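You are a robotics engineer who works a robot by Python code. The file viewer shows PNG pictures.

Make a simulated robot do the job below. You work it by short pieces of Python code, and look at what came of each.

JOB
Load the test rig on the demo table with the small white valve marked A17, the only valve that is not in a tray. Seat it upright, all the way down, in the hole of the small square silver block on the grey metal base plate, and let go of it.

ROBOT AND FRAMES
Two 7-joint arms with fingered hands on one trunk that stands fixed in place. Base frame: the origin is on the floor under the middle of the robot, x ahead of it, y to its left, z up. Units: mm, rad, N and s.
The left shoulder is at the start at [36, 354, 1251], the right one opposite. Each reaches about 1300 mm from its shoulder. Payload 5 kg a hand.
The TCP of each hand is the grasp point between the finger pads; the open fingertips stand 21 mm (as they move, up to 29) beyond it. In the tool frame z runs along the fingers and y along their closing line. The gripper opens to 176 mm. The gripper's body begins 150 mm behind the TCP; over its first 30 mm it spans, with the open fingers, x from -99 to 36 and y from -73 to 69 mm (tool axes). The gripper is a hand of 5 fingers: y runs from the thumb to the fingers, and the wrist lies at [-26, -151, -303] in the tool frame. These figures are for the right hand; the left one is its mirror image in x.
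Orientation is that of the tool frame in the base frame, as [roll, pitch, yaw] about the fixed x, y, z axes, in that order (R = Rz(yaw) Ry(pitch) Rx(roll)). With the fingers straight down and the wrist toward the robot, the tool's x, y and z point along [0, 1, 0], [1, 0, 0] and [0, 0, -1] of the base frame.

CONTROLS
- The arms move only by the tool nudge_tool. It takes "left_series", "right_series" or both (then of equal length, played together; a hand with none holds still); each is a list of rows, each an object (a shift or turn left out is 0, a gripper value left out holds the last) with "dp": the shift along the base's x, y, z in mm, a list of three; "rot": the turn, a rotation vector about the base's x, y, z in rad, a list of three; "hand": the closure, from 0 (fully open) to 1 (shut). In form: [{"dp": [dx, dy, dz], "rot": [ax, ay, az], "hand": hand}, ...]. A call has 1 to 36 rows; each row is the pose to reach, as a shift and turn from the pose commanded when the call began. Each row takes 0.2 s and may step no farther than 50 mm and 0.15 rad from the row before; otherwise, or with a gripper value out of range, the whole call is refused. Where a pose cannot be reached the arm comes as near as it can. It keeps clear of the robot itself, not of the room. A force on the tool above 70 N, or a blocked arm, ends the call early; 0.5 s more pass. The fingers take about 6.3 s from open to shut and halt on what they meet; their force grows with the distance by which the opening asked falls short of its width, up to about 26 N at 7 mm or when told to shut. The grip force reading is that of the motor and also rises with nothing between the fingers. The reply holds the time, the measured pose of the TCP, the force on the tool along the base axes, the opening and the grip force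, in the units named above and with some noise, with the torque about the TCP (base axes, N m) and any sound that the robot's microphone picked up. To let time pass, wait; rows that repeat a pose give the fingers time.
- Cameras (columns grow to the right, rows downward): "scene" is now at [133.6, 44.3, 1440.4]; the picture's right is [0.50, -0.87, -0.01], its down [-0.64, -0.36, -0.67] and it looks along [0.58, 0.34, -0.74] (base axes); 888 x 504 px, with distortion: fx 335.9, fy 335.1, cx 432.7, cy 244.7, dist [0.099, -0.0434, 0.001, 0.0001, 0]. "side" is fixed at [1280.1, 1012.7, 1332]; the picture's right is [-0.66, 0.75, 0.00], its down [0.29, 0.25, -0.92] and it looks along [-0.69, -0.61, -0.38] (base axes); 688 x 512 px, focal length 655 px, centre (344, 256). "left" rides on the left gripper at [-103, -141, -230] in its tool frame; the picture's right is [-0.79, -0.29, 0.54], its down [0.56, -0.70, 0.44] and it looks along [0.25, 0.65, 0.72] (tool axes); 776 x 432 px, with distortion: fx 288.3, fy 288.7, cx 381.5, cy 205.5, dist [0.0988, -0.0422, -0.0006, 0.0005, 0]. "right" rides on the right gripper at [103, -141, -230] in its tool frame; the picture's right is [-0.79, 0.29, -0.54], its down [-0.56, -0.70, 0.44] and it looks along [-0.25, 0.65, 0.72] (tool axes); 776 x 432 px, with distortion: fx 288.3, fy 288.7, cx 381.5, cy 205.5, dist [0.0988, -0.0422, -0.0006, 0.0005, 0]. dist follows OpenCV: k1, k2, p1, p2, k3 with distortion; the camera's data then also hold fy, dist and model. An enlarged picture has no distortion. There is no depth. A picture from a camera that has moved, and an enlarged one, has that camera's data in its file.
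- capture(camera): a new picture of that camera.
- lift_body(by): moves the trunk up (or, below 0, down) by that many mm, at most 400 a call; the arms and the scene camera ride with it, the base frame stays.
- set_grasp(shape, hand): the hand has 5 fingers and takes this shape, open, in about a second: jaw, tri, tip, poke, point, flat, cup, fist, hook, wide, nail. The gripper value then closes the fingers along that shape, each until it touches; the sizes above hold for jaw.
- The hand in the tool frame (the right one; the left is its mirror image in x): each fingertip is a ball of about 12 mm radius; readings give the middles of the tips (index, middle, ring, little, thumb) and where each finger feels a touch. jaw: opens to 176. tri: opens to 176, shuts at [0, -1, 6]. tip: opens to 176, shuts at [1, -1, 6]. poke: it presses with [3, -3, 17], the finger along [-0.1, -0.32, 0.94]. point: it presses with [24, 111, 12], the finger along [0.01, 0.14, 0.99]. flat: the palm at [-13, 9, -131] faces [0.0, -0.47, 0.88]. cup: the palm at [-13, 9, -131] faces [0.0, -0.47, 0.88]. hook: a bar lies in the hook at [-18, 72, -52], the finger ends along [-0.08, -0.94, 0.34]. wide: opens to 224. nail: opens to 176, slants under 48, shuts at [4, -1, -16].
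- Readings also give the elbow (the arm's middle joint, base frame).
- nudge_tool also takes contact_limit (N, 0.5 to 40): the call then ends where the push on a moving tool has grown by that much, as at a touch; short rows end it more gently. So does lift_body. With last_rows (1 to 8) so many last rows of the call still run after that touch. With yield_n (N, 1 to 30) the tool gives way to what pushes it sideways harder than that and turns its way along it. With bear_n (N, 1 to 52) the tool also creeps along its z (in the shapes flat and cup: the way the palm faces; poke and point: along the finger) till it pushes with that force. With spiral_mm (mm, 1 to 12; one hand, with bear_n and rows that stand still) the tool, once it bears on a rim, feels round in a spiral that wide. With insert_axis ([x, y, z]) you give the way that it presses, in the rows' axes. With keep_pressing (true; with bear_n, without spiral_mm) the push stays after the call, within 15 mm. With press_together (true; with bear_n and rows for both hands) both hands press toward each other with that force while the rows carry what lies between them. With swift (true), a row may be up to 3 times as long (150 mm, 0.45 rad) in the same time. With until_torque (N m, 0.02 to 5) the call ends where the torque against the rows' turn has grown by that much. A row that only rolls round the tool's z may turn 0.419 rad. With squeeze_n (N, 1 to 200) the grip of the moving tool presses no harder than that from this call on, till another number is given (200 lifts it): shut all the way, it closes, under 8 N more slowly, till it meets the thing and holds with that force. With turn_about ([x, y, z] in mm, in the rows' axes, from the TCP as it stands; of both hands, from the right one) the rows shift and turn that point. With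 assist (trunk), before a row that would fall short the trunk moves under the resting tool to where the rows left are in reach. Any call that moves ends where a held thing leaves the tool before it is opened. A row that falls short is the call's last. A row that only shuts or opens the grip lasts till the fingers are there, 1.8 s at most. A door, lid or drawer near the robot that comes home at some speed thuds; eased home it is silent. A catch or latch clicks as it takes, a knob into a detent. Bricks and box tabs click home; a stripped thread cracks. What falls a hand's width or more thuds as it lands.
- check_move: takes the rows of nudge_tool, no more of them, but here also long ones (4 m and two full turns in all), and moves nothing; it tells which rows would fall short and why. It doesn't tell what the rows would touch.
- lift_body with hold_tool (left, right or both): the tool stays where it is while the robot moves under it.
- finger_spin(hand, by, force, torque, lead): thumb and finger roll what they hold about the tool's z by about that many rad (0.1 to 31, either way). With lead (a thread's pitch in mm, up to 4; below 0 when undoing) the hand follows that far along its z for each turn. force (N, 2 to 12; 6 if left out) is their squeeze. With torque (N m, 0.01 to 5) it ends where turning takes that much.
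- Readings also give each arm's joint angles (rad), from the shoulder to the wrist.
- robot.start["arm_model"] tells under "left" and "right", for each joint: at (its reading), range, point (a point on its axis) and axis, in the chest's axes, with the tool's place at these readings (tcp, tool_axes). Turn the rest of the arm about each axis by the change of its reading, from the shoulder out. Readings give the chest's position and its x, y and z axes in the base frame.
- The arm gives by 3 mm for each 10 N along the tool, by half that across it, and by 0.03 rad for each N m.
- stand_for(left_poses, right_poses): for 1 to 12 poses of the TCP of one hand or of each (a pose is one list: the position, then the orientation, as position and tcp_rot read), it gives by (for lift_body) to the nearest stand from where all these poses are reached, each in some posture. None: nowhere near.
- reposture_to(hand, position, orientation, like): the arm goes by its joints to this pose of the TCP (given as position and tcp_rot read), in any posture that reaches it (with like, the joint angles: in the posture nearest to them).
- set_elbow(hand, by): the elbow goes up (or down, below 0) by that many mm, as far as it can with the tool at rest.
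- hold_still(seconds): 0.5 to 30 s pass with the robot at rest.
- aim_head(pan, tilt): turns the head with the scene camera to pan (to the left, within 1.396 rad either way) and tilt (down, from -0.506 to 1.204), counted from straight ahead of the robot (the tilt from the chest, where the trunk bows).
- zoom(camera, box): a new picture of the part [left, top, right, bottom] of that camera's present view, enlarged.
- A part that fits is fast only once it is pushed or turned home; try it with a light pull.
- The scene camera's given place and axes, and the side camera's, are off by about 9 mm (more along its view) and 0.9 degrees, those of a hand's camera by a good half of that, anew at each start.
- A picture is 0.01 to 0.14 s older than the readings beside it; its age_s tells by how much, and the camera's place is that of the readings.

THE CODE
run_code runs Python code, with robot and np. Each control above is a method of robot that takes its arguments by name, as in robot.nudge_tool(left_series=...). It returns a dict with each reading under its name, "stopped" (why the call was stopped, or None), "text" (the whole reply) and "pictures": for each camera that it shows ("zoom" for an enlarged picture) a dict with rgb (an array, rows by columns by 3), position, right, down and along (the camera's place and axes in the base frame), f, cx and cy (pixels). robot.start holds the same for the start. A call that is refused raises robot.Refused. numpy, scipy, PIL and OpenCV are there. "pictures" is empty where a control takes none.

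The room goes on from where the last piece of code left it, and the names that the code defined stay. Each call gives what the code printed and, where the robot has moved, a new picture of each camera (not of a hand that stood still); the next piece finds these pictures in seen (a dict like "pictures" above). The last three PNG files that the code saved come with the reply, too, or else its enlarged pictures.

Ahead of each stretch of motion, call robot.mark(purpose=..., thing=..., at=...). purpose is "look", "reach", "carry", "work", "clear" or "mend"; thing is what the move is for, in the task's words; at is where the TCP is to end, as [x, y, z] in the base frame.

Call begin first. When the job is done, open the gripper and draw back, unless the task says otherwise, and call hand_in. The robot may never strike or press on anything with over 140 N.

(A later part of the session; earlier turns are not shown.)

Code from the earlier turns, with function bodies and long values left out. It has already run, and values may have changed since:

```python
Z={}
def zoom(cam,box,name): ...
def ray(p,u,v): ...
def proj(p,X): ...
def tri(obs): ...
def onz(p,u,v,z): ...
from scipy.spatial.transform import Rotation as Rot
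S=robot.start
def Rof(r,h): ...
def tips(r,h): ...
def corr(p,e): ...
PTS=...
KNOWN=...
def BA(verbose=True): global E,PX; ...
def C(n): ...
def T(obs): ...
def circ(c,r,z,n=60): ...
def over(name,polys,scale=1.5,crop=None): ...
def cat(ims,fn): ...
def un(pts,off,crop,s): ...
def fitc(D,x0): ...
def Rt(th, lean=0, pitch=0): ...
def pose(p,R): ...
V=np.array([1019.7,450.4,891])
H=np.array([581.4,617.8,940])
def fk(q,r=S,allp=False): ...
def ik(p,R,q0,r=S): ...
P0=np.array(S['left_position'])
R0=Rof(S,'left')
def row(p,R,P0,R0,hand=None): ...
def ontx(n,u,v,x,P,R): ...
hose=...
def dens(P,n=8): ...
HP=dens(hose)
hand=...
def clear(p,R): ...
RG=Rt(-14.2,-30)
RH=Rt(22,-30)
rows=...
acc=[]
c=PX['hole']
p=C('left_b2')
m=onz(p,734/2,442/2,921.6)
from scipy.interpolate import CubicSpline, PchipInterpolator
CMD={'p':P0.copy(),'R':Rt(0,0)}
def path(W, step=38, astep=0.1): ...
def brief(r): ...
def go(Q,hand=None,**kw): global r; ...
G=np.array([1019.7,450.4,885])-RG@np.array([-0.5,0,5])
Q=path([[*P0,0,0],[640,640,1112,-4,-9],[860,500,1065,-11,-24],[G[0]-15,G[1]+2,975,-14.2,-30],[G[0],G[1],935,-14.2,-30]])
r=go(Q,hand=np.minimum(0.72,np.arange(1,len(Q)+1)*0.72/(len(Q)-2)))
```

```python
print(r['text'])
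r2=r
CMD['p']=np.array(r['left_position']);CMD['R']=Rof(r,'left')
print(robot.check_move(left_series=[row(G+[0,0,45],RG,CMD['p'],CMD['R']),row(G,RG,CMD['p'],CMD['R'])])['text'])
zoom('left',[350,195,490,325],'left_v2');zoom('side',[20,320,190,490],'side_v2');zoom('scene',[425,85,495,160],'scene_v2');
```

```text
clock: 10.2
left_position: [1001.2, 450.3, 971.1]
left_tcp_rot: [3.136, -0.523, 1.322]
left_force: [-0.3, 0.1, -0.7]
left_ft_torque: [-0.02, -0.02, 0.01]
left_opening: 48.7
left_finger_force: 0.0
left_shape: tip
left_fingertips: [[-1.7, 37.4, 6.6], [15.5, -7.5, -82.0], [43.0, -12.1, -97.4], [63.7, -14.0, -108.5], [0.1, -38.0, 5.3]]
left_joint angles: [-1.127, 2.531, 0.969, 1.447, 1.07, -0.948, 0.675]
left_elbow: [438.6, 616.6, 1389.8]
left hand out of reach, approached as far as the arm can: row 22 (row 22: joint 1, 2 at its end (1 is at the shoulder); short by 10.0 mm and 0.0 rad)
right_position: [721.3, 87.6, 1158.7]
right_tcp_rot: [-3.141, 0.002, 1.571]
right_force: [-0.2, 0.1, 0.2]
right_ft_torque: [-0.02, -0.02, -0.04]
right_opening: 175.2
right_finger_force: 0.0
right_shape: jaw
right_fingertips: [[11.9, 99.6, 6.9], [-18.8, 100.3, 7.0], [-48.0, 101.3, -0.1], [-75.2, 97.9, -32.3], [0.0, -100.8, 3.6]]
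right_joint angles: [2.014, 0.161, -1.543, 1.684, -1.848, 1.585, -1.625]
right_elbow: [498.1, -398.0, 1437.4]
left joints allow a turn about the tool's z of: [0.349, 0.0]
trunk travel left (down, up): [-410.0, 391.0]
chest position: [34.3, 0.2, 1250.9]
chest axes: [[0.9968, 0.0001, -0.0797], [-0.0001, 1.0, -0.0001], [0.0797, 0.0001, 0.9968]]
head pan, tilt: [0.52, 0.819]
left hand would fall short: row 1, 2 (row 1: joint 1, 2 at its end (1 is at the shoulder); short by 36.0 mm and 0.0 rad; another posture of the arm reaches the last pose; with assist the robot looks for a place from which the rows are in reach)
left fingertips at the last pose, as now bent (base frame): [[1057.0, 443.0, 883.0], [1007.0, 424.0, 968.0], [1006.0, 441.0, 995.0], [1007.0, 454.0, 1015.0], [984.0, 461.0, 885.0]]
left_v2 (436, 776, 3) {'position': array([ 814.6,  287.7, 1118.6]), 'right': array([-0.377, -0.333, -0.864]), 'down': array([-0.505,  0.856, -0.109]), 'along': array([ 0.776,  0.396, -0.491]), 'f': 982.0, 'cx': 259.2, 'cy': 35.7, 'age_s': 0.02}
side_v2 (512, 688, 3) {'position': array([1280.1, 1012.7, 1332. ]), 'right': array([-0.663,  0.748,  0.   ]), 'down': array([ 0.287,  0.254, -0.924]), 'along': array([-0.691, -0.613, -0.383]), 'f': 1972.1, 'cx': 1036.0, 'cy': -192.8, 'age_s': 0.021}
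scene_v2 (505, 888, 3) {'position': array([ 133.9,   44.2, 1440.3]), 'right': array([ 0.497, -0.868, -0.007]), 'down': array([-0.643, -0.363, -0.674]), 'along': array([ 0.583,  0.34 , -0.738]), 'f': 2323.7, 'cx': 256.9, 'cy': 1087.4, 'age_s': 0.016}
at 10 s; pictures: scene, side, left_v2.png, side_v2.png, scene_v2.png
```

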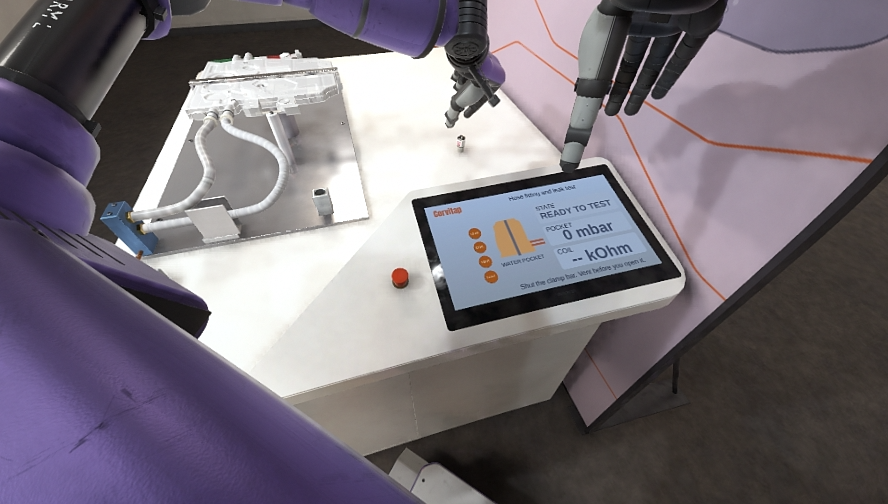

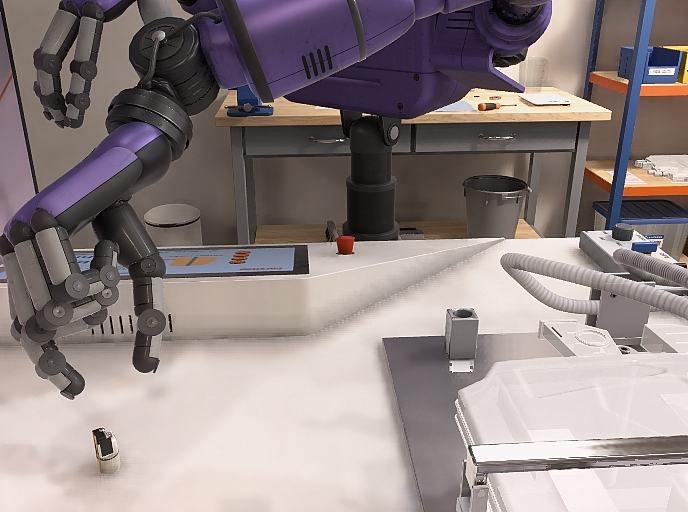

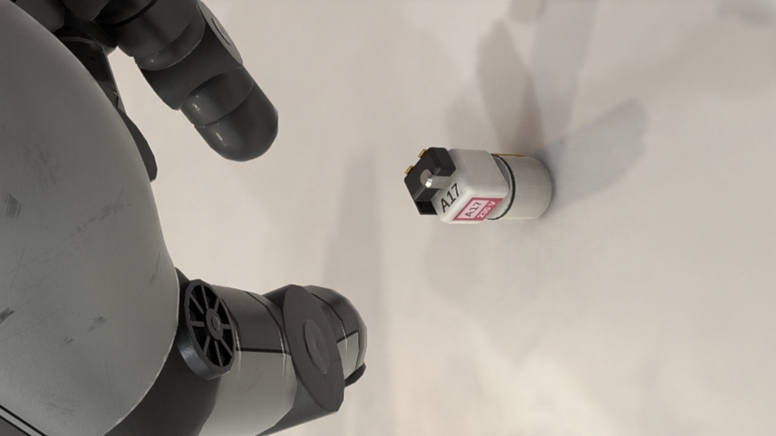

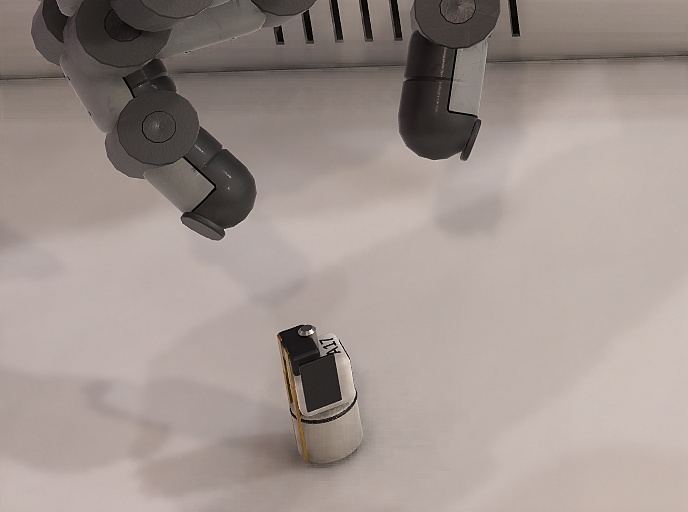

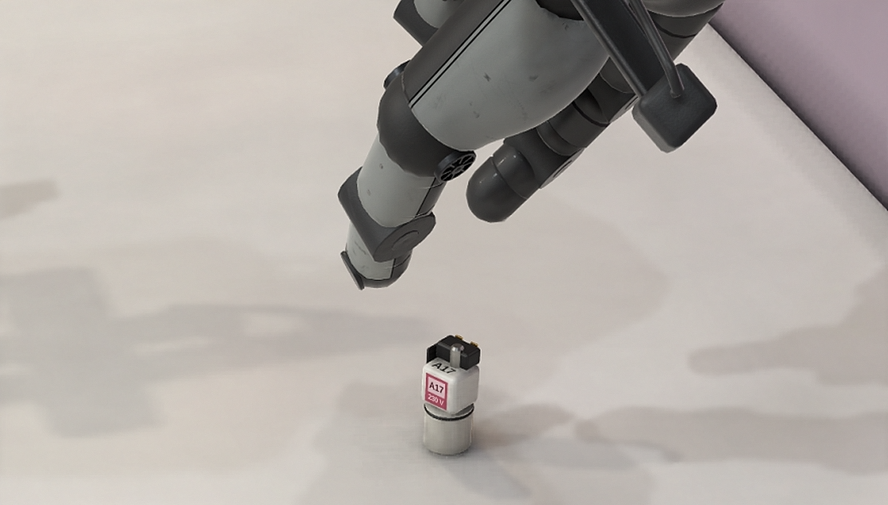

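```python
for x in range(940,1300,25):
    print(x,robot.stand_for(left_poses=[pose([x,448,886],RG)])['text'],end=' | ')
print()
print(robot.stand_for(left_poses=[pose(G,RG),pose(H,RH),pose(H+[0,0,60],RH)])['text'])
T2=tips(r2,'left')
PTS['pin']+=[('left_v2',426,178),('side_v2',307,329.5),('scene_v2',457,345.5)]
KNOWN+=[(T2[0],'left_v2',238,121),(T2[0],'side_v2',221,193),(T2[4],'side_v2',433,125),(T2[0],'scene_v2',492,196),(T2[4],'scene_v2',382,259)]
BA()
```

```text
940 by: 0.0 | 965 by: 0.0 | 990 by: -100.0 | 1015 by: -200.0 | 1040 by: -200.0 | 1065 by: -200.0 | 1090 by: -200.0 | 1115 by: -200.0 | 1140 by: -300.0 | 1165 by: -300.0 | 1190 by: None | 1215 by: None | 1240 by: None | 1265 by: None | 1290 by: None | 
by: -100.0
('pin', 'side_valve', array([-0.006,  0.172]))
('pin', 'scene_valve', array([0.16 , 0.134]))
('pin', 'left_valve', array([0.015, 0.015]))
('pin', 'right_valve', array([ 0.023, -0.087]))
('pin', 'left_v2', array([-0.133,  0.106]))
('pin', 'side_v2', array([-0.08 , -0.376]))
('pin', 'scene_v2', array([-0.193,  0.159]))
('hole', 'side_block', array([-0.126, -0.17 ]))
('hole', 'scene_block', array([0.026, 0.181]))
('hole', 'left_block', array([-0.196,  0.064]))
('s1', 'side_block', array([0.162, 0.044]))
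('s1', 'scene_block', array([ 0.13, -0.12]))
('s1', 'left_block', array([0.098, 0.028]))
('s2', 'side_block', array([0.056, 0.065]))
('s2', 'scene_block', array([ 0.004, -0.084]))
('s2', 'left_block', array([ 0.083, -0.013]))
('scrTL', 'scene_screen', array([-0.405,  0.294]))
('scrTL', 'side_screen', array([-0.956, -0.037]))
('scrTL', 'left_screen', array([-0.15 , -0.131]))
('scrTL', 'right_screen', array([-0.223,  0.195]))
('scrTR', 'scene_screen', array([-0.452,  0.155]))
('scrTR', 'right_screen', array([ 1.041, -0.029]))
('scrBL', 'scene_screen', array([-0.,  0.]))
('scrBL', 'side_screen', array([-0.001, -0.   ]))
('scrBR', 'scene_screen', array([-0.114,  0.106]))
('scrBR', 'side_screen', array([-0.193, -0.175]))
('leak', 'scene_screen', array([ 0.219, -0.206]))
('leak', 'right_screen', array([0.033, 0.088]))
('leak', 'side_screen', array([0.334, 0.179]))
('reset', 'scene_screen', array([-0.054, -0.254]))
('reset', 'right_screen', array([0.224, 0.216]))
('reset', 'side_screen', array([0.269, 0.287]))
('red', 'scene_screen', array([-0.024,  0.004]))
('red', 'side_screen', array([-0.044, -0.001]))
('plate', 'side_rig', array([0.242, 0.236]))
('plate', 'left_screen', array([0.323, 0.041]))
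('plate', 'scene_rig', array([ 0.508, -1.453]))
('K', 'scene_lhand', array([-1.533,  0.665]))
('K', 'scene_lhand', array([-0.548,  0.994]))
('K', 'side_lhand', array([-0.377,  0.326]))
('K', 'side_lhand', array([0.017, 0.522]))
('K', 'side_lhand', array([-0.459, -0.161]))
('K', 'side_lhand', array([0.658, 0.303]))
('K', 'left_fingers', array([ 0.394, -1.457]))
('K', 'left_fingers', array([-0.485, -0.892]))
('K', 'side_rhand', array([-1.166, -1.025]))
('K', 'side_rhand', array([0.007, 1.781]))
('K', 'scene_rhand', array([ 0.499, -0.675]))
('K', 'scene_rhand', array([0.143, 0.061]))
('K', 'scene_rhand', array([ 0.972, -0.295]))
('K', 'scene_rhand', array([0.66 , 0.488]))
('K', 'right_screen', array([ 0.354, -3.615]))
('K', 'right_screen', array([-2.855,  1.565]))
('K', 'left_v2', array([1.411, 0.488]))
('K', 'side_v2', array([-0.511, -0.485]))
('K', 'side_v2', array([ 3.007, -1.872]))
('K', 'scene_v2', array([ 0.827, -0.797]))
('K', 'scene_v2', array([-2.928, -2.938]))
{'scene': array([  9.48 , -10.893,   7.948,   0.007,  -0.006,   0.001]), 'side': array([ 6.014, -6.878, -1.103, -0.008,  0.002,  0.005]), 'left': array([ 0.905,  5.971,  2.707, -0.011,  0.005,  0.002]), 'right': array([ 2.431, -1.046, -3.587,  0.006,  0.001, -0.004])}
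pin [1019.361  447.827  900.538] [0.77  0.643 0.667]
hole [581.483 617.775 921.79 ] [0.752 0.625 0.607]
s1 [583.478 599.268 922.139] [0.746 0.627 0.605]
s2 [600.11  615.943 922.032] [0.743 0.613 0.582]
scrTL [646.193 358.346 931.407] [0.81  0.743 0.837]
scrTR [969.713  35.704 930.601] [3.462 0.975 2.635]
scrBL [475.476 186.961 869.932] [1.242 0.943 1.466]
scrBR [ 796.745 -135.354  870.813] [1.526 0.953 1.329]
leak [649.401 229.908 910.254] [0.971 0.744 1.023]
reset [575.729 156.551 883.474] [1.062 0.784 1.23 ]
red [465.525 305.695 917.932] [1.161 0.977 1.27 ]
plate [618.017 510.114 859.22 ] [0.897 0.781 0.85 ]
at 10 s; pictures: scene, side
```

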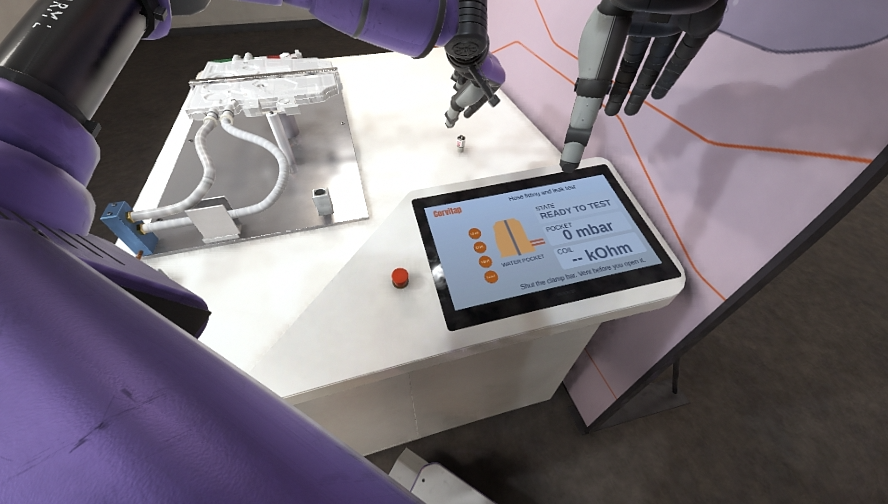

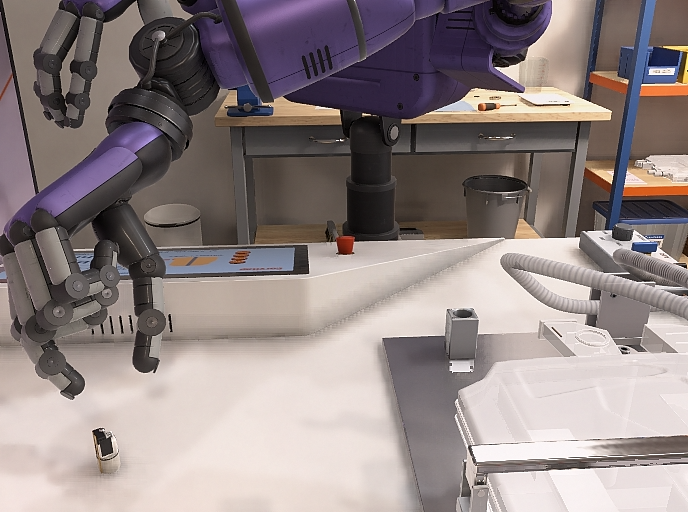

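```python
sc=corr(seen['scene'],E['scene']);sd_=corr(seen['side'],E['side'])
print('banner foot',onz(sc,587,430,20),onz(sc,562,385,20),onz(sc,676,392,0))
rc=corr(S['pictures']['right'],E['right'])
print('banner line at its edge',tri([(sc,727,300),(rc,435,381)]),tri([(sc,875,162),(rc,604,378)]))
print('table front',onz(sc,290,398,850),onz(sc,450,350,850),onz(sc,680,292,850),onz(sc,105,275,850))
for uv in [(410,117),(480,95),(300,100),(520,85)]:
    o,d=ray(sd_,*uv);print(uv,[ (o+d*(x-o[0])/d[0]).round() for x in (0,100,200)])
```

```text
banner foot [ 751.616 -251.088   20.   ] [ 866.64  -131.062   20.   ] [1080.311 -522.968    0.   ]
banner line at its edge (array([ 757.595, -247.046,  866.759]), [array([ 0.826, -1.896,  1.841]), array([-0.826,  1.896, -1.841])]) (array([ 760.097, -250.588, 1177.361]), [array([ 0.525, -0.878,  2.207]), array([-0.525,  0.878, -2.207])])
table front [204.849 355.402 850.   ] [407.479 162.209 850.   ] [ 754.806 -180.583  850.   ] [200.955 890.822 850.   ]
(410, 117) [array([   0.,  103., 1036.]), array([ 100.,  174., 1059.]), array([ 200.,  246., 1083.])]
(480, 95) [array([   0.,  286., 1106.]), array([ 100.,  343., 1124.]), array([ 200.,  401., 1142.])]
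(300, 100) [array([   0., -265., 1036.]), array([ 100., -165., 1059.]), array([ 200.,  -64., 1083.])]
(520, 85) [array([   0.,  377., 1136.]), array([ 100.,  427., 1152.]), array([ 200.,  478., 1167.])]
at 10 s; pictures: none, as the robot has not moved
```

```python
robot.mark(purpose='reach',thing='small white valve A17',at=[float(a) for a in G])
r=robot.lift_body(by=-110,hold_tool='left');print(r['text']);r3=r
CMD['p']=np.array(r['left_position']);CMD['R']=Rof(r,'left')
rows=[row(p_,R_,CMD['p'],CMD['R']) for p_,R_ in [(G+[0,0,40],RG),(G-[0,0,5],RG),(G+[0,0,60],RG),([700,560,1010],Rt(12,-30)),(H+[0,0,50],RH),(H,RH)]]
print(robot.check_move(left_series=rows)['text'])
```

```text
clock: 12.6
left_position: [1002.4, 451.1, 972.2]
left_tcp_rot: [3.138, -0.521, 1.324]
left_force: [-0.4, -0.5, 0.2]
left_ft_torque: [-0.05, -0.02, 0.0]
left_opening: 48.7
left_finger_force: 0.1
left_shape: tip
left_fingertips: [[-1.7, 37.4, 6.6], [15.5, -7.5, -82.0], [43.0, -12.1, -97.4], [63.7, -14.0, -108.5], [0.1, -38.0, 5.3]]
left_joint angles: [-0.942, 2.499, 1.031, 1.473, 1.185, -1.051, 0.552]
left_elbow: [431.6, 625.6, 1324.3]
right_position: [721.3, 87.4, 1048.5]
right_tcp_rot: [-3.141, 0.0, 1.571]
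right_force: [0.1, -0.3, 1.1]
right_ft_torque: [-0.01, -0.05, 0.02]
right_opening: 175.3
right_finger_force: 0.1
right_shape: jaw
right_fingertips: [[11.9, 99.6, 6.9], [-18.8, 100.3, 7.0], [-48.0, 101.3, -0.1], [-75.2, 97.9, -32.3], [0.0, -100.8, 3.6]]
right_joint angles: [2.08, 0.164, -1.529, 1.719, -1.848, 1.606, -1.599]
right_elbow: [517.4, -399.0, 1326.5]
trunk travel left (down, up): [-300.0, 501.0]
chest position: [50.1, 0.1, 1142.7]
chest axes: [[0.9891, 0.0001, -0.1475], [-0.0001, 1.0, 0.0], [0.1475, 0.0, 0.9891]]
head pan, tilt: [0.52, 0.819]
every row is in reach
left fingertips at the last pose, as now bent (base frame): [[615.0, 634.0, 932.0], [586.0, 589.0, 1017.0], [575.0, 603.0, 1044.0], [568.0, 613.0, 1064.0], [546.0, 606.0, 934.0]]
at 13 s; pictures: scene, right, side
```

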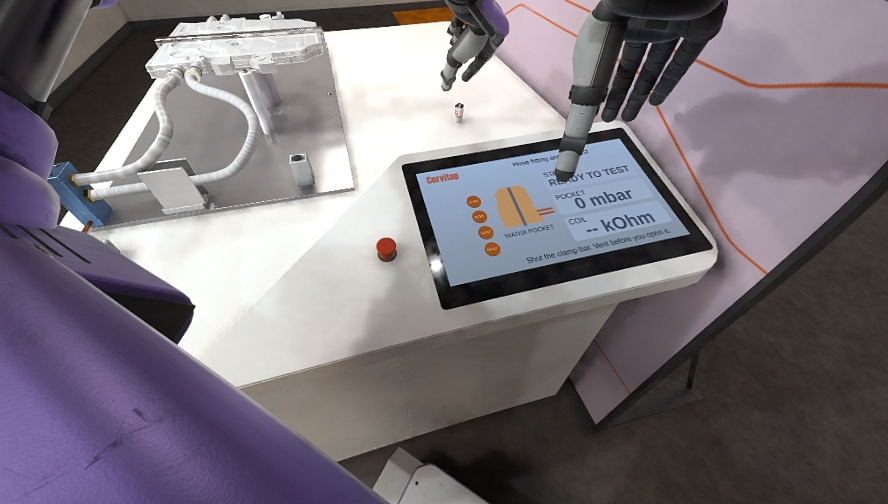

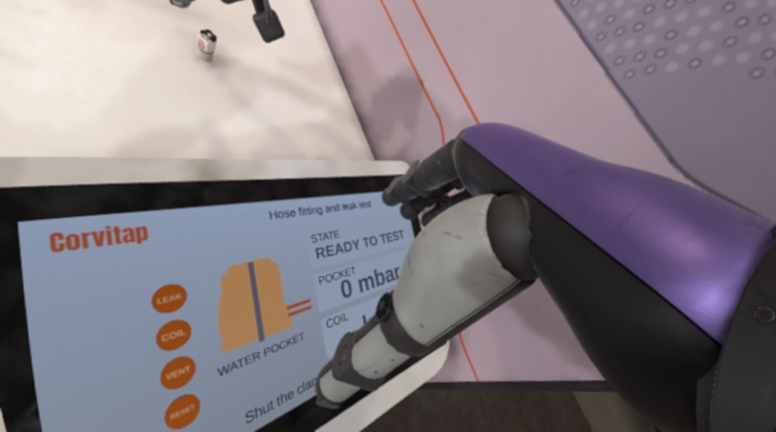

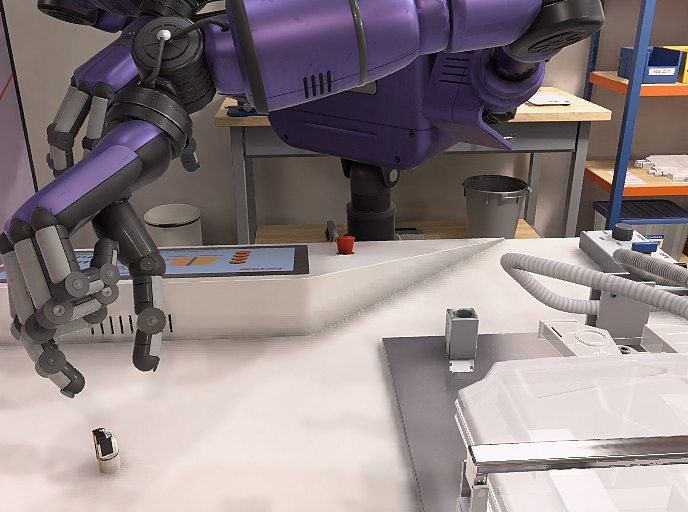

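```python
VA=np.array([1019.3,450.2,851.0])
G=VA+[0,0,31]-RG@np.array([-0.8,0,6]);print(G)
robot.mark(purpose='reach',thing='small white valve A17',at=[float(a) for a in G])
Q=path([[*CMD['p'],-14.2,-30],[G[0],G[1],928,-14.2,-30],[*G,-14.2,-30]],step=16)
r=go(Q,hand=0.75);r4=r
zoom('left',[340,200,450,320],'left_v3');zoom('side',[50,390,170,490],'side_v3');zoom('right',[160,5,260,80],'right_v3');
```

```text
[1018.734  447.963  887.596]
{'stopped': None, 'clock': 14.4, 'left_position': [1019.1, 447.2, 887.2], 'left_tcp_rot': [3.141, -0.527, 1.323], 'left_force': [0.0, 1.2, 0.2], 'left_ft_torque': [0.04, -0.03, 0.03], 'left_opening': 45.0, 'left_finger_force': 0.1, 'left_shape': 'tip', 'left_fingertips': [[-2.4, 34.2, 6.8], [16.9, -5.9, -82.0], [43.0, -12.1, -97.4], [63.5, -13.6, -108.2], [0.3, -36.5, 4.6]], 'left_joint angles': [-1.038, 2.532, 0.995, 1.442, 1.1, -0.983, 0.639], 'left_elbow': [455.4, 616.2, 1287.6], "left joints allow a turn about the tool's z of": [0.524, -0.175], 'chest position': [51.9, -0.1, 1141.1]}
pos err [ 0.366 -0.763 -0.396] rot err [ 0.003 -0.001 -0.   ]
left_v3 (436, 776, 3) {'position': array([ 831.8,  283.8, 1034. ]), 'right': array([-0.379, -0.329, -0.865]), 'down': array([-0.507,  0.856, -0.103]), 'along': array([ 0.774,  0.4  , -0.491]), 'f': 1062.4, 'cx': 338.8, 'cy': 20.2, 'age_s': 0.031}
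side_v3 (512, 688, 3) {'position': array([1280.1, 1012.7, 1332. ]), 'right': array([-0.663,  0.748,  0.   ]), 'down': array([ 0.287,  0.254, -0.924]), 'along': array([-0.691, -0.613, -0.383]), 'f': 3352.6, 'cx': 1542.1, 'cy': -686.1, 'age_s': 0.033}
right_v3 (436, 776, 3) {'position': array([ 579.2,  189.8, 1278.8]), 'right': array([ 0.286, -0.791,  0.541]), 'down': array([-0.702, -0.557, -0.443]), 'along': array([ 0.652, -0.253, -0.715]), 'f': 1742.3, 'cx': 1378.5, 'cy': 1157.8, 'age_s': 0.02}
at 14 s; pictures: scene, left, side, left_v3.png, side_v3.png, right_v3.png
```

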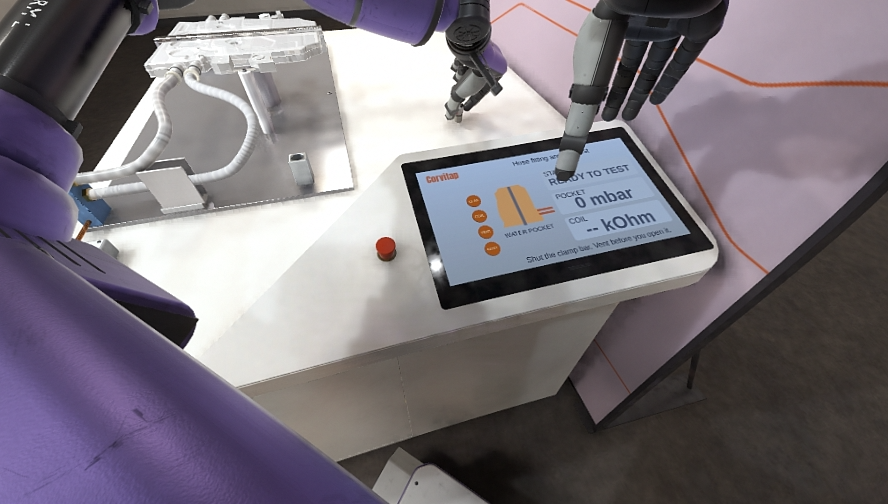

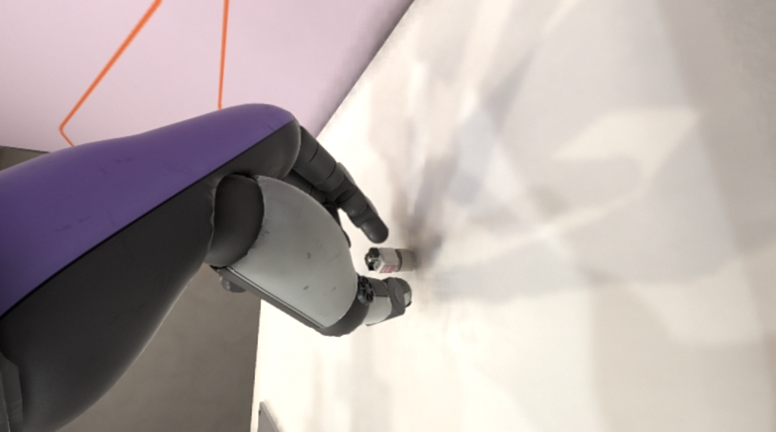

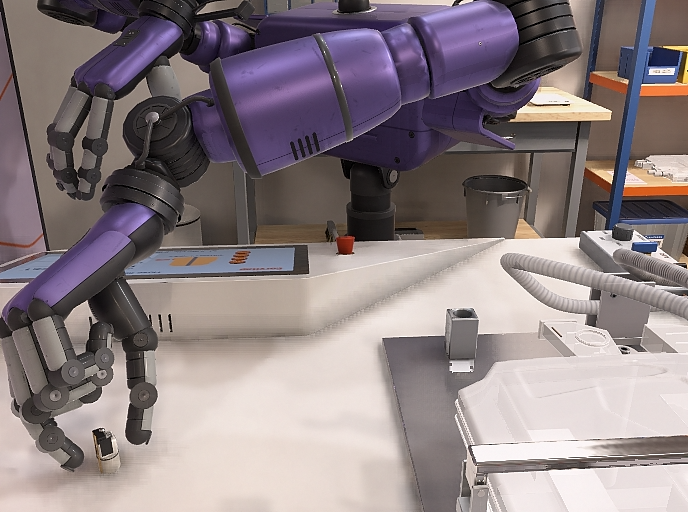

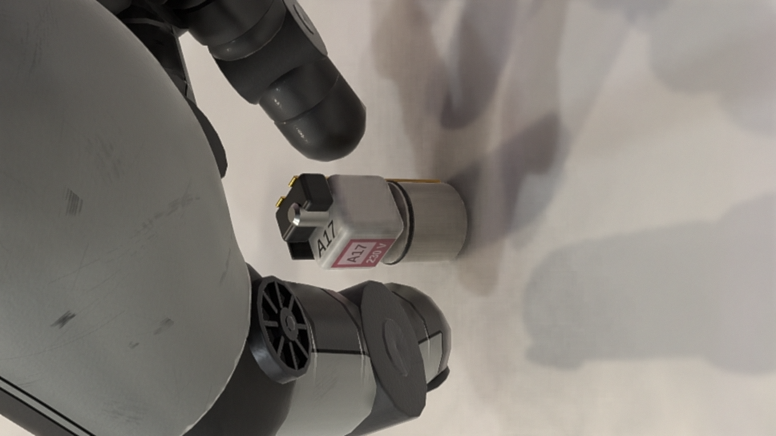

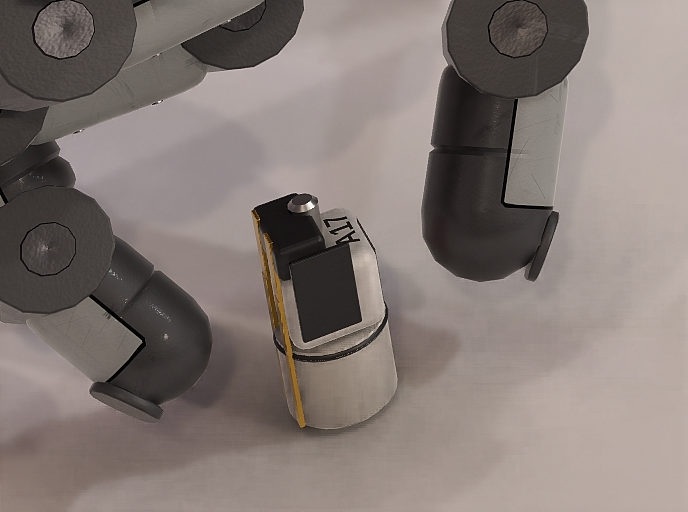

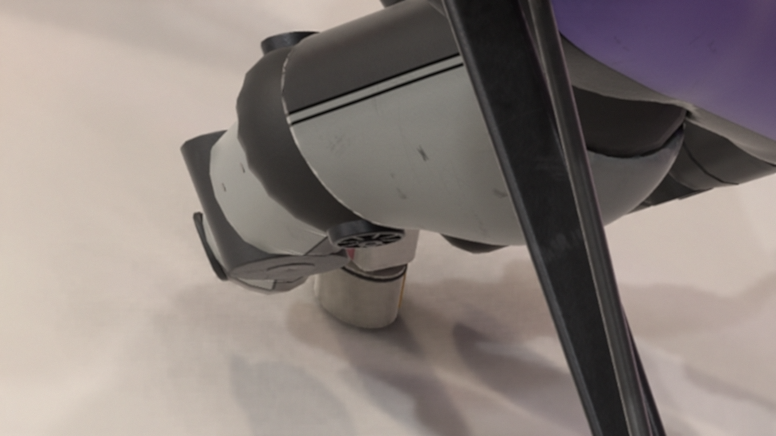

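```python
Rv=Rot.from_euler('z',-14.2,degrees=True).as_matrix()
pin,_=T([('left_v3',294,214),('side_v3',302,200)]);print(pin,_)
ax=pin+np.array([-0.2,2.35,-49.2])
it=T([('left_v3',323,117),('side_v3',152,346)]);tt=T([('left_v3',402,333),('side_v3',481,221)])
print(it,tt,tips(r4,'left')[[0,4]])
print((it[0]-ax)@Rv,(tt[0]-ax)@Rv,(tips(r4,'left')[[0,4]]-ax)@Rv)
```

```text
[1019.206  447.711  900.349] 0.18658240124235528
(array([1052.471,  440.401,  879.88 ]), np.float64(0.4960136769215985)) (array([985.835, 457.122, 880.157]), np.float64(0.2904425545959216)) [[1052.587  440.105  880.133]
 [ 984.351  458.656  883.356]]
[34.812 -1.156 28.731] [-33.89   -1.292  29.008] [[ 34.996  -1.414  28.984]
 [-35.705  -0.168  32.207]]
at 14 s; pictures: none, as the robot has not moved
```

```python
G2=G+Rv@np.array([-0.3,1.0,1.5])
robot.mark(purpose='reach',thing='small white valve A17',at=[float(a) for a in G2])
r=go([[*G2,-14.2,-30]]*3,hand=[0.79,0.84,1.0],squeeze_n=14);r5=r
zoom('left',[340,200,450,320],'left_v4');zoom('side',[50,390,170,490],'side_v4');zoom('right',[160,5,260,80],'right_v4');
```

```text
{'stopped': None, 'clock': 16.5, 'left_position': [1018.1, 448.6, 886.6], 'left_tcp_rot': [3.139, -0.527, 1.324], 'left_force': [0.3, -0.4, 0.3], 'left_mean force': [-0.21, -0.18, 0.04], 'left_ft_torque': [0.0, 0.02, 0.02], 'left_opening': 26.9, 'left_finger_force': 14.2, 'left_shape': 'tip', 'left_fingertips': [[-3.9, 20.6, 4.8], [16.0, -5.4, -102.1], [42.7, -10.1, -113.3], [65.1, -9.5, -124.1], [-0.8, -20.0, 3.3]], 'left_touch': [[-2.6, 11.3, 2.9], None, None, None, [0.1, -8.4, 3.1]], 'left_joint angles': [-1.037, 2.529, 0.993, 1.442, 1.101, -0.981, 0.635], 'left_elbow': [453.0, 614.5, 1288.7], "left joints allow a turn about the tool's z of": [0.524, -0.349], 'chest position':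 [51.9, -0.1, 1141.1]}
pos err [-0.589 -0.406 -2.496] rot err [ 0.003 -0.003 -0.   ]
left_v4 (436, 776, 3) {'position': array([ 833. ,  284.8, 1034.3]), 'right': array([-0.378, -0.33 , -0.865]), 'down': array([-0.509,  0.855, -0.103]), 'along': array([ 0.773,  0.401, -0.491]), 'f': 1062.4, 'cx': 338.8, 'cy': 20.2, 'age_s': 0.034}
side_v4 (512, 688, 3) {'position': array([1280.1, 1012.7, 1332. ]), 'right': array([-0.663,  0.748,  0.   ]), 'down': array([ 0.287,  0.254, -0.924]), 'along': array([-0.691, -0.613, -0.383]), 'f': 3352.6, 'cx': 1542.1, 'cy': -686.1, 'age_s': 0.036}
right_v4 (436, 776, 3) {'position': array([ 579.3,  189.8, 1278.8]), 'right': array([ 0.287, -0.79 ,  0.541]), 'down': array([-0.702, -0.558, -0.443]), 'along': array([ 0.652, -0.253, -0.715]), 'f': 1742.3, 'cx': 1378.5, 'cy': 1157.8, 'age_s': 0.023}
at 16 s; pictures: scene, left, side, left_v4.png, side_v4.png, right_v4.png
```

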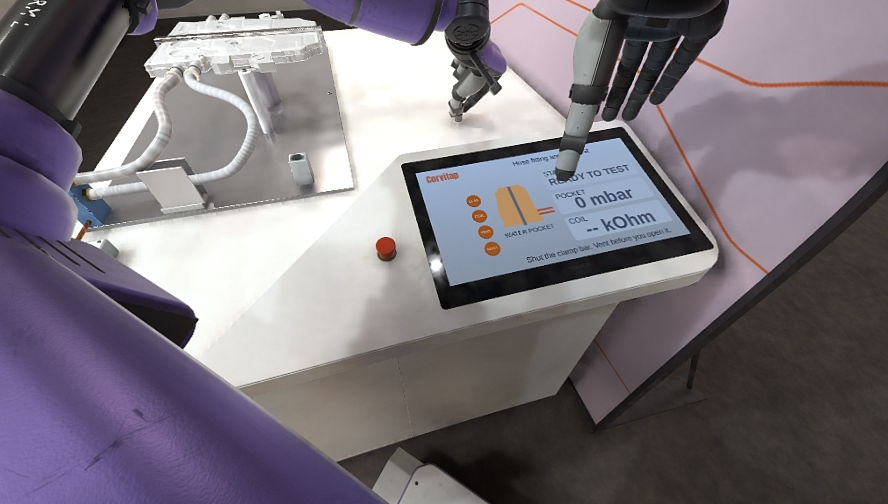

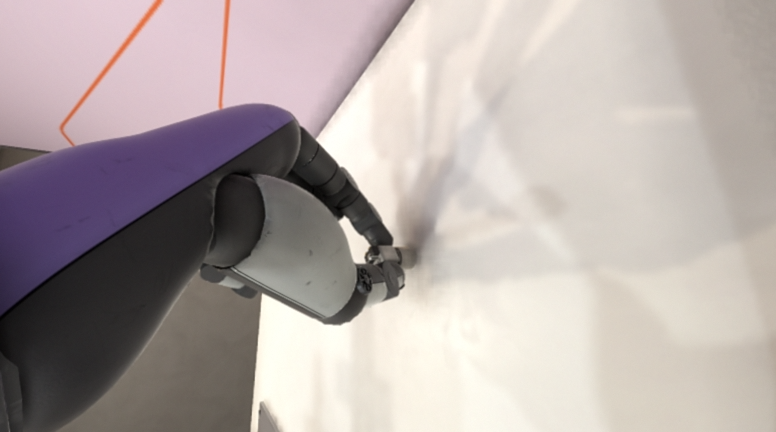

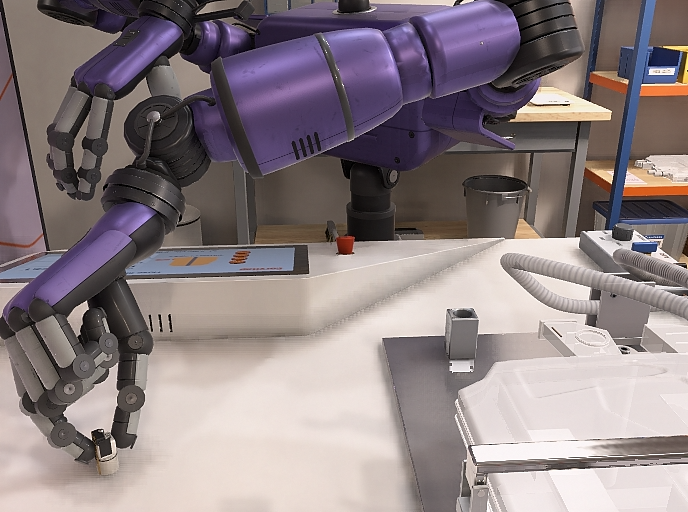

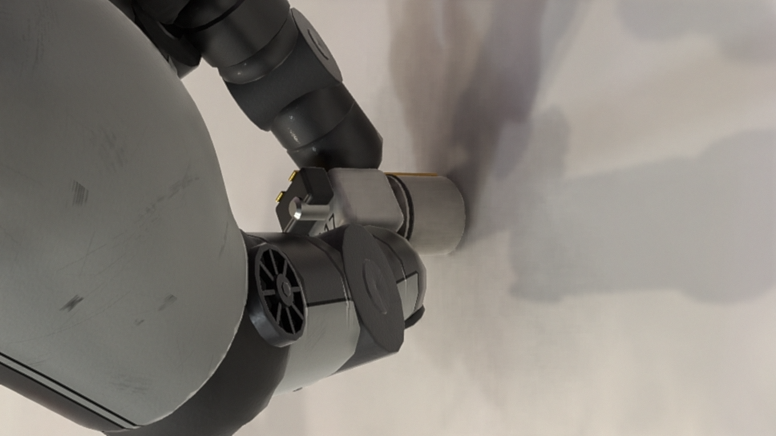

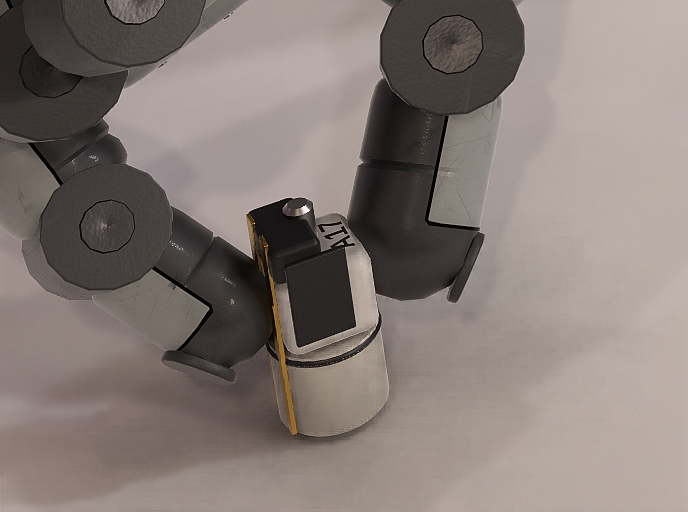

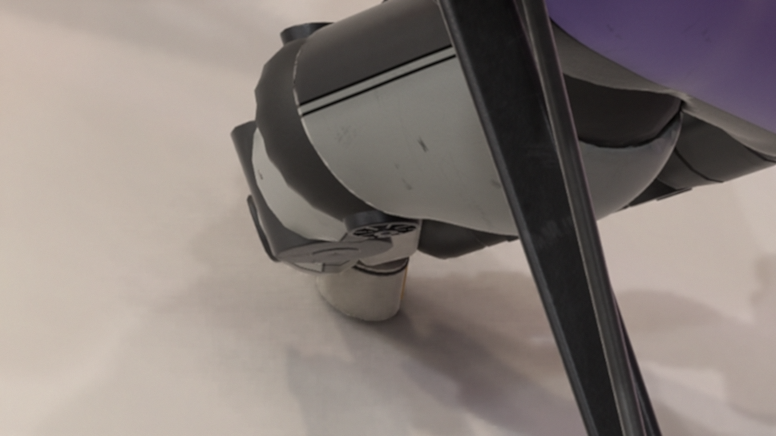

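```python
P5=np.array(r5['left_position']);R5=Rof(r5,'left')
pin5,e_=T([('left_v4',295,208),('side_v4',298,204)]);print(pin5,e_)
base_t=R5.T@(pin5+np.array([0.1,2.35,-49.2])-P5);print(base_t)
HO=PX['hole'].copy()
A=HO+[0,0,12]-RH@base_t;print(A)
Q=path([[*CMD['p'],-14.2,-30],[CMD['p'][0]-3,CMD['p'][1],925,-14.2,-30],[940,470,990,-8,-30],[780,520,1003,7,-30],[640,585,995,19,-30],[*A,22,-30]],step=32)
print(len(Q),min(clear(q[:3],Rt(*q[3:])) for q in Q))
ck=robot.check_move(left_series=[row(q[:3],Rt(*q[3:]),CMD['p'],CMD['R']) for q in Q])['text'];print(ck)
if ck.startswith('every'):
    robot.mark(purpose='carry',thing='small white valve A17',at=[float(a) for a in A-[0,0,28]])
    r=go(Q);r6=r
    zoom('left',[350,200,470,320],'left_v5');zoom('side',[410,230,520,340],'side_v5');zoom('scene',[268,112,328,172],'scene_v5');
```

```text
[1020.639  447.937  900.368] 0.1720348054183002
[-15.849   2.065  31.777]
[580.378 614.997 969.234]
23 31.626254196207412
every row is in reach
left fingertips at the last pose, as now bent (base frame): [[600.0, 622.0, 961.0], [590.0, 578.0, 1064.0], [579.0, 593.0, 1087.0], [573.0, 606.0, 1107.0], [562.0, 609.0, 965.0]]
clock: 21.4
left_position: [583.3, 613.3, 969.7]
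left_tcp_rot: [3.14, -0.52, 1.952]
left_force: [-0.3, 1.8, -0.9]
left_ft_torque: [-0.05, -0.06, -0.02]
left_opening: 9.1
left_finger_force: 0.1
left_shape: tip
left_fingertips: [[-2.0, 20.4, 6.9], [14.3, -6.5, -84.7], [43.4, -12.4, -98.2], [64.4, -15.5, -108.2], [0.6, -17.0, 4.5]]
left_joint angles: [-0.536, 1.937, 0.855, 2.346, 1.121, -1.787, 1.176]
left_elbow: [201.5, 811.0, 1286.6]
right_position: [721.3, 87.5, 1048.1]
right_tcp_rot: [-3.141, 0.002, 1.571]
right_force: [-0.2, -0.2, -0.2]
right_ft_torque: [-0.03, -0.01, -0.02]
right_opening: 175.3
right_finger_force: 0.1
right_shape: jaw
right_fingertips: [[11.9, 99.6, 6.9], [-18.8, 100.3, 7.0], [-48.0, 101.3, -0.1], [-75.2, 97.9, -32.3], [0.0, -100.8, 3.6]]
right_joint angles: [2.084, 0.164, -1.527, 1.717, -1.847, 1.607, -1.6]
right_elbow: [517.7, -399.7, 1326.8]
left joints allow a turn about the tool's z of: [3.491, -1.396]
trunk travel left (down, up): [-299.0, 502.0]
chest position: [51.5, 0.1, 1140.7]
chest axes: [[0.9888, 0.0, -0.1493], [0.0, 1.0, -0.0003], [0.1493, 0.0003, 0.9888]]
head pan, tilt: [0.52, 0.819]
stopped in row 23 (left hand): the held thing left the tool; the commanded pose is now the measured one
pos err [ 2.922 -1.697  0.466] rot err [-0.003 -0.003 -0.004]
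left_v5 (436, 776, 3) {'position': array([ 528.7,  370.2, 1120.2]), 'right': array([-0.111, -0.493, -0.863]), 'down': array([-0.914,  0.392, -0.106]), 'along': array([ 0.391,  0.777, -0.494]), 'f': 1063.3, 'cx': 284.3, 'cy': 20.2, 'age_s': 0.013}
side_v5 (512, 688, 3) {'position': array([1280.1, 1012.7, 1332. ]), 'right': array([-0.663,  0.748,  0.   ]), 'down': array([ 0.287,  0.254, -0.924]), 'along': array([-0.691, -0.613, -0.383]), 'f': 3047.8, 'cx': -219.2, 'cy': 121.0, 'age_s': 0.029}
scene_v5 (505, 888, 3) {'position': array([ 160.1,   44.1, 1327.9]), 'right': array([ 0.497, -0.868, -0.007]), 'down': array([-0.643, -0.363, -0.674]), 'along': array([ 0.583,  0.34 , -0.738]), 'f': 2866.8, 'cx': 1568.6, 'cy': 1113.1, 'age_s': 0.023}
at 22 s; pictures: scene, left, side, left_v5.png, side_v5.png, scene_v5.png
```

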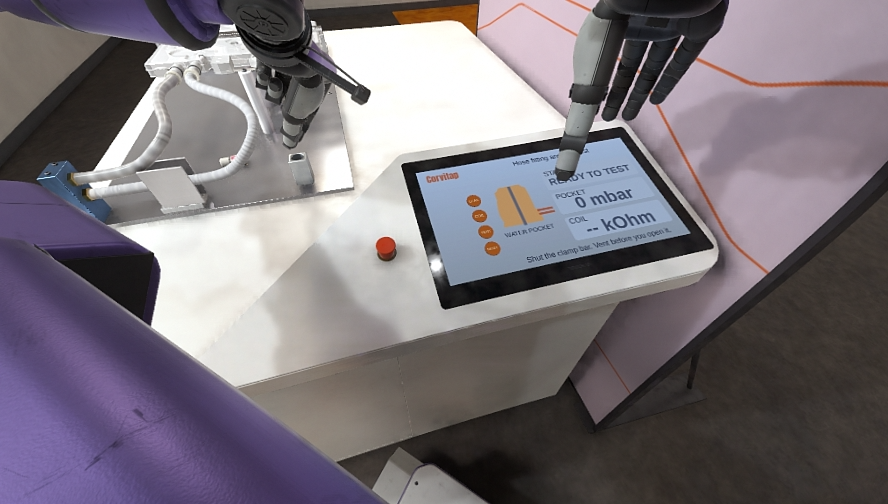

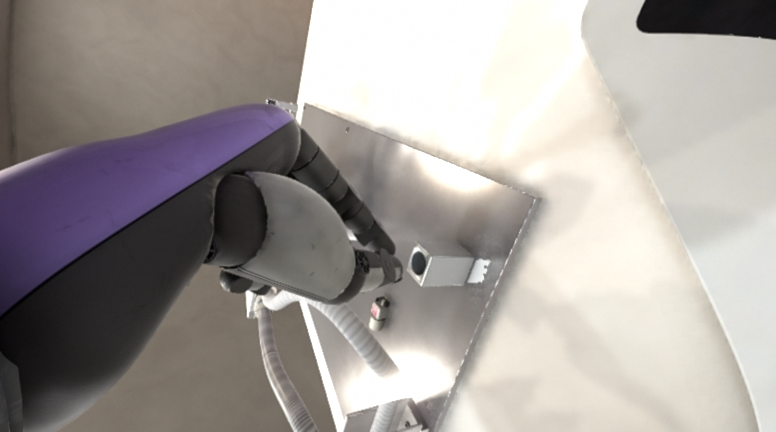

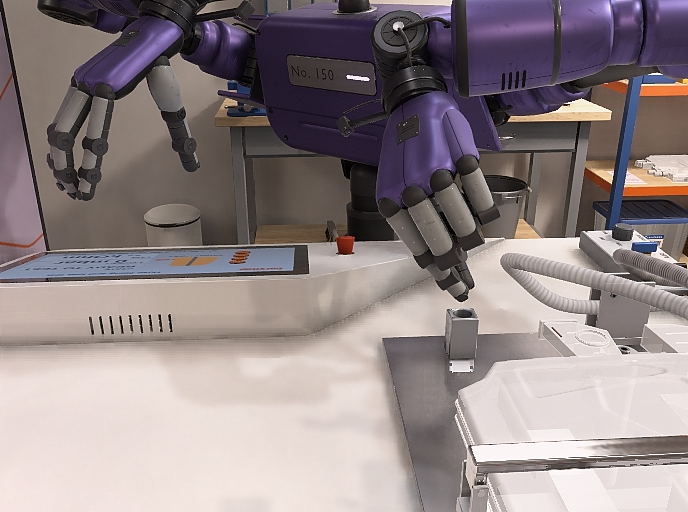

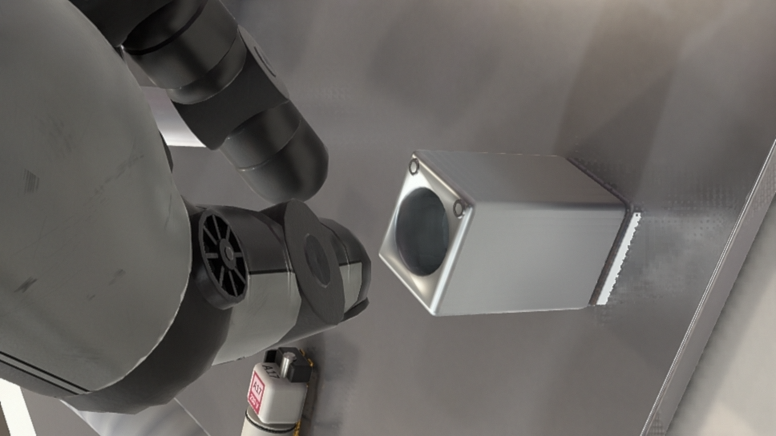

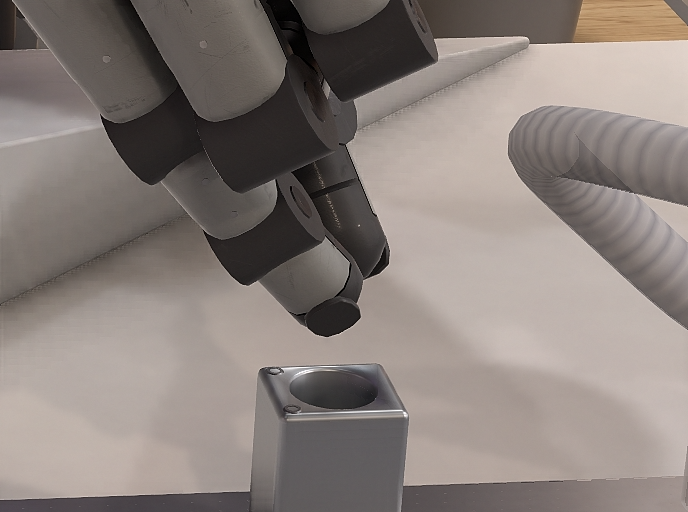

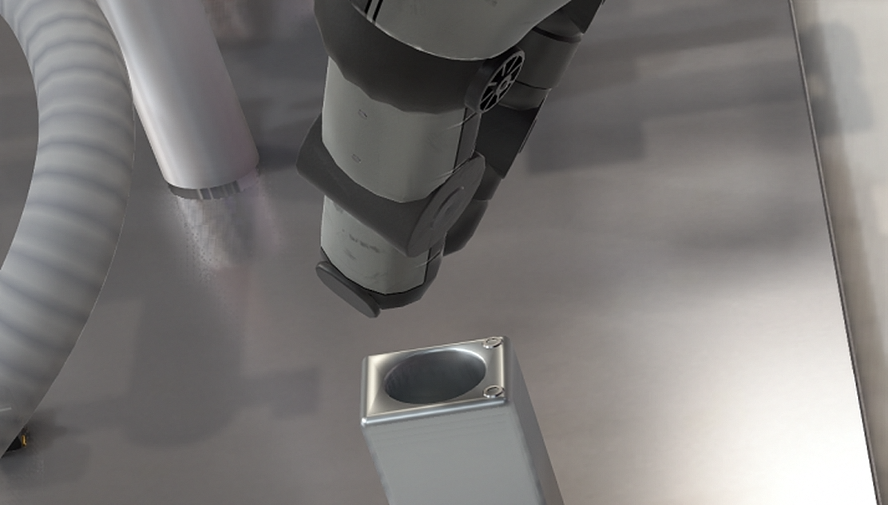

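```python
zoom('left',[355,288,405,338],'left_d1');zoom('scene',[205,140,265,180],'scene_d1');zoom('scene',[30,10,370,240],'scene_d2');
```

```text
left_d1 (436, 776, 3) {'position': array([ 527.9,  370.8, 1117.8]), 'right': array([-0.108, -0.495, -0.862]), 'down': array([-0.914,  0.391, -0.11 ]), 'along': array([ 0.392,  0.776, -0.494]), 'f': 2604.4, 'cx': 401.4, 'cy': -738.7, 'age_s': 0.027}
scene_d1 (505, 888, 3) {'position': array([ 160.1,   44.1, 1327.9]), 'right': array([ 0.497, -0.868, -0.007]), 'down': array([-0.643, -0.363, -0.674]), 'along': array([ 0.583,  0.34 , -0.738]), 'f': 4287.6, 'cx': 2889.2, 'cy': 1305.1, 'age_s': 0.023}
scene_d2 (505, 888, 3) {'position': array([ 160.1,   44.1, 1327.9]), 'right': array([ 0.497, -0.868, -0.007]), 'down': array([-0.643, -0.363, -0.674]), 'along': array([ 0.583,  0.34 , -0.738]), 'f': 760.3, 'cx': 952.3, 'cy': 515.3, 'age_s': 0.023}
at 22 s; pictures: left_d1.png, scene_d1.png, scene_d2.png
```

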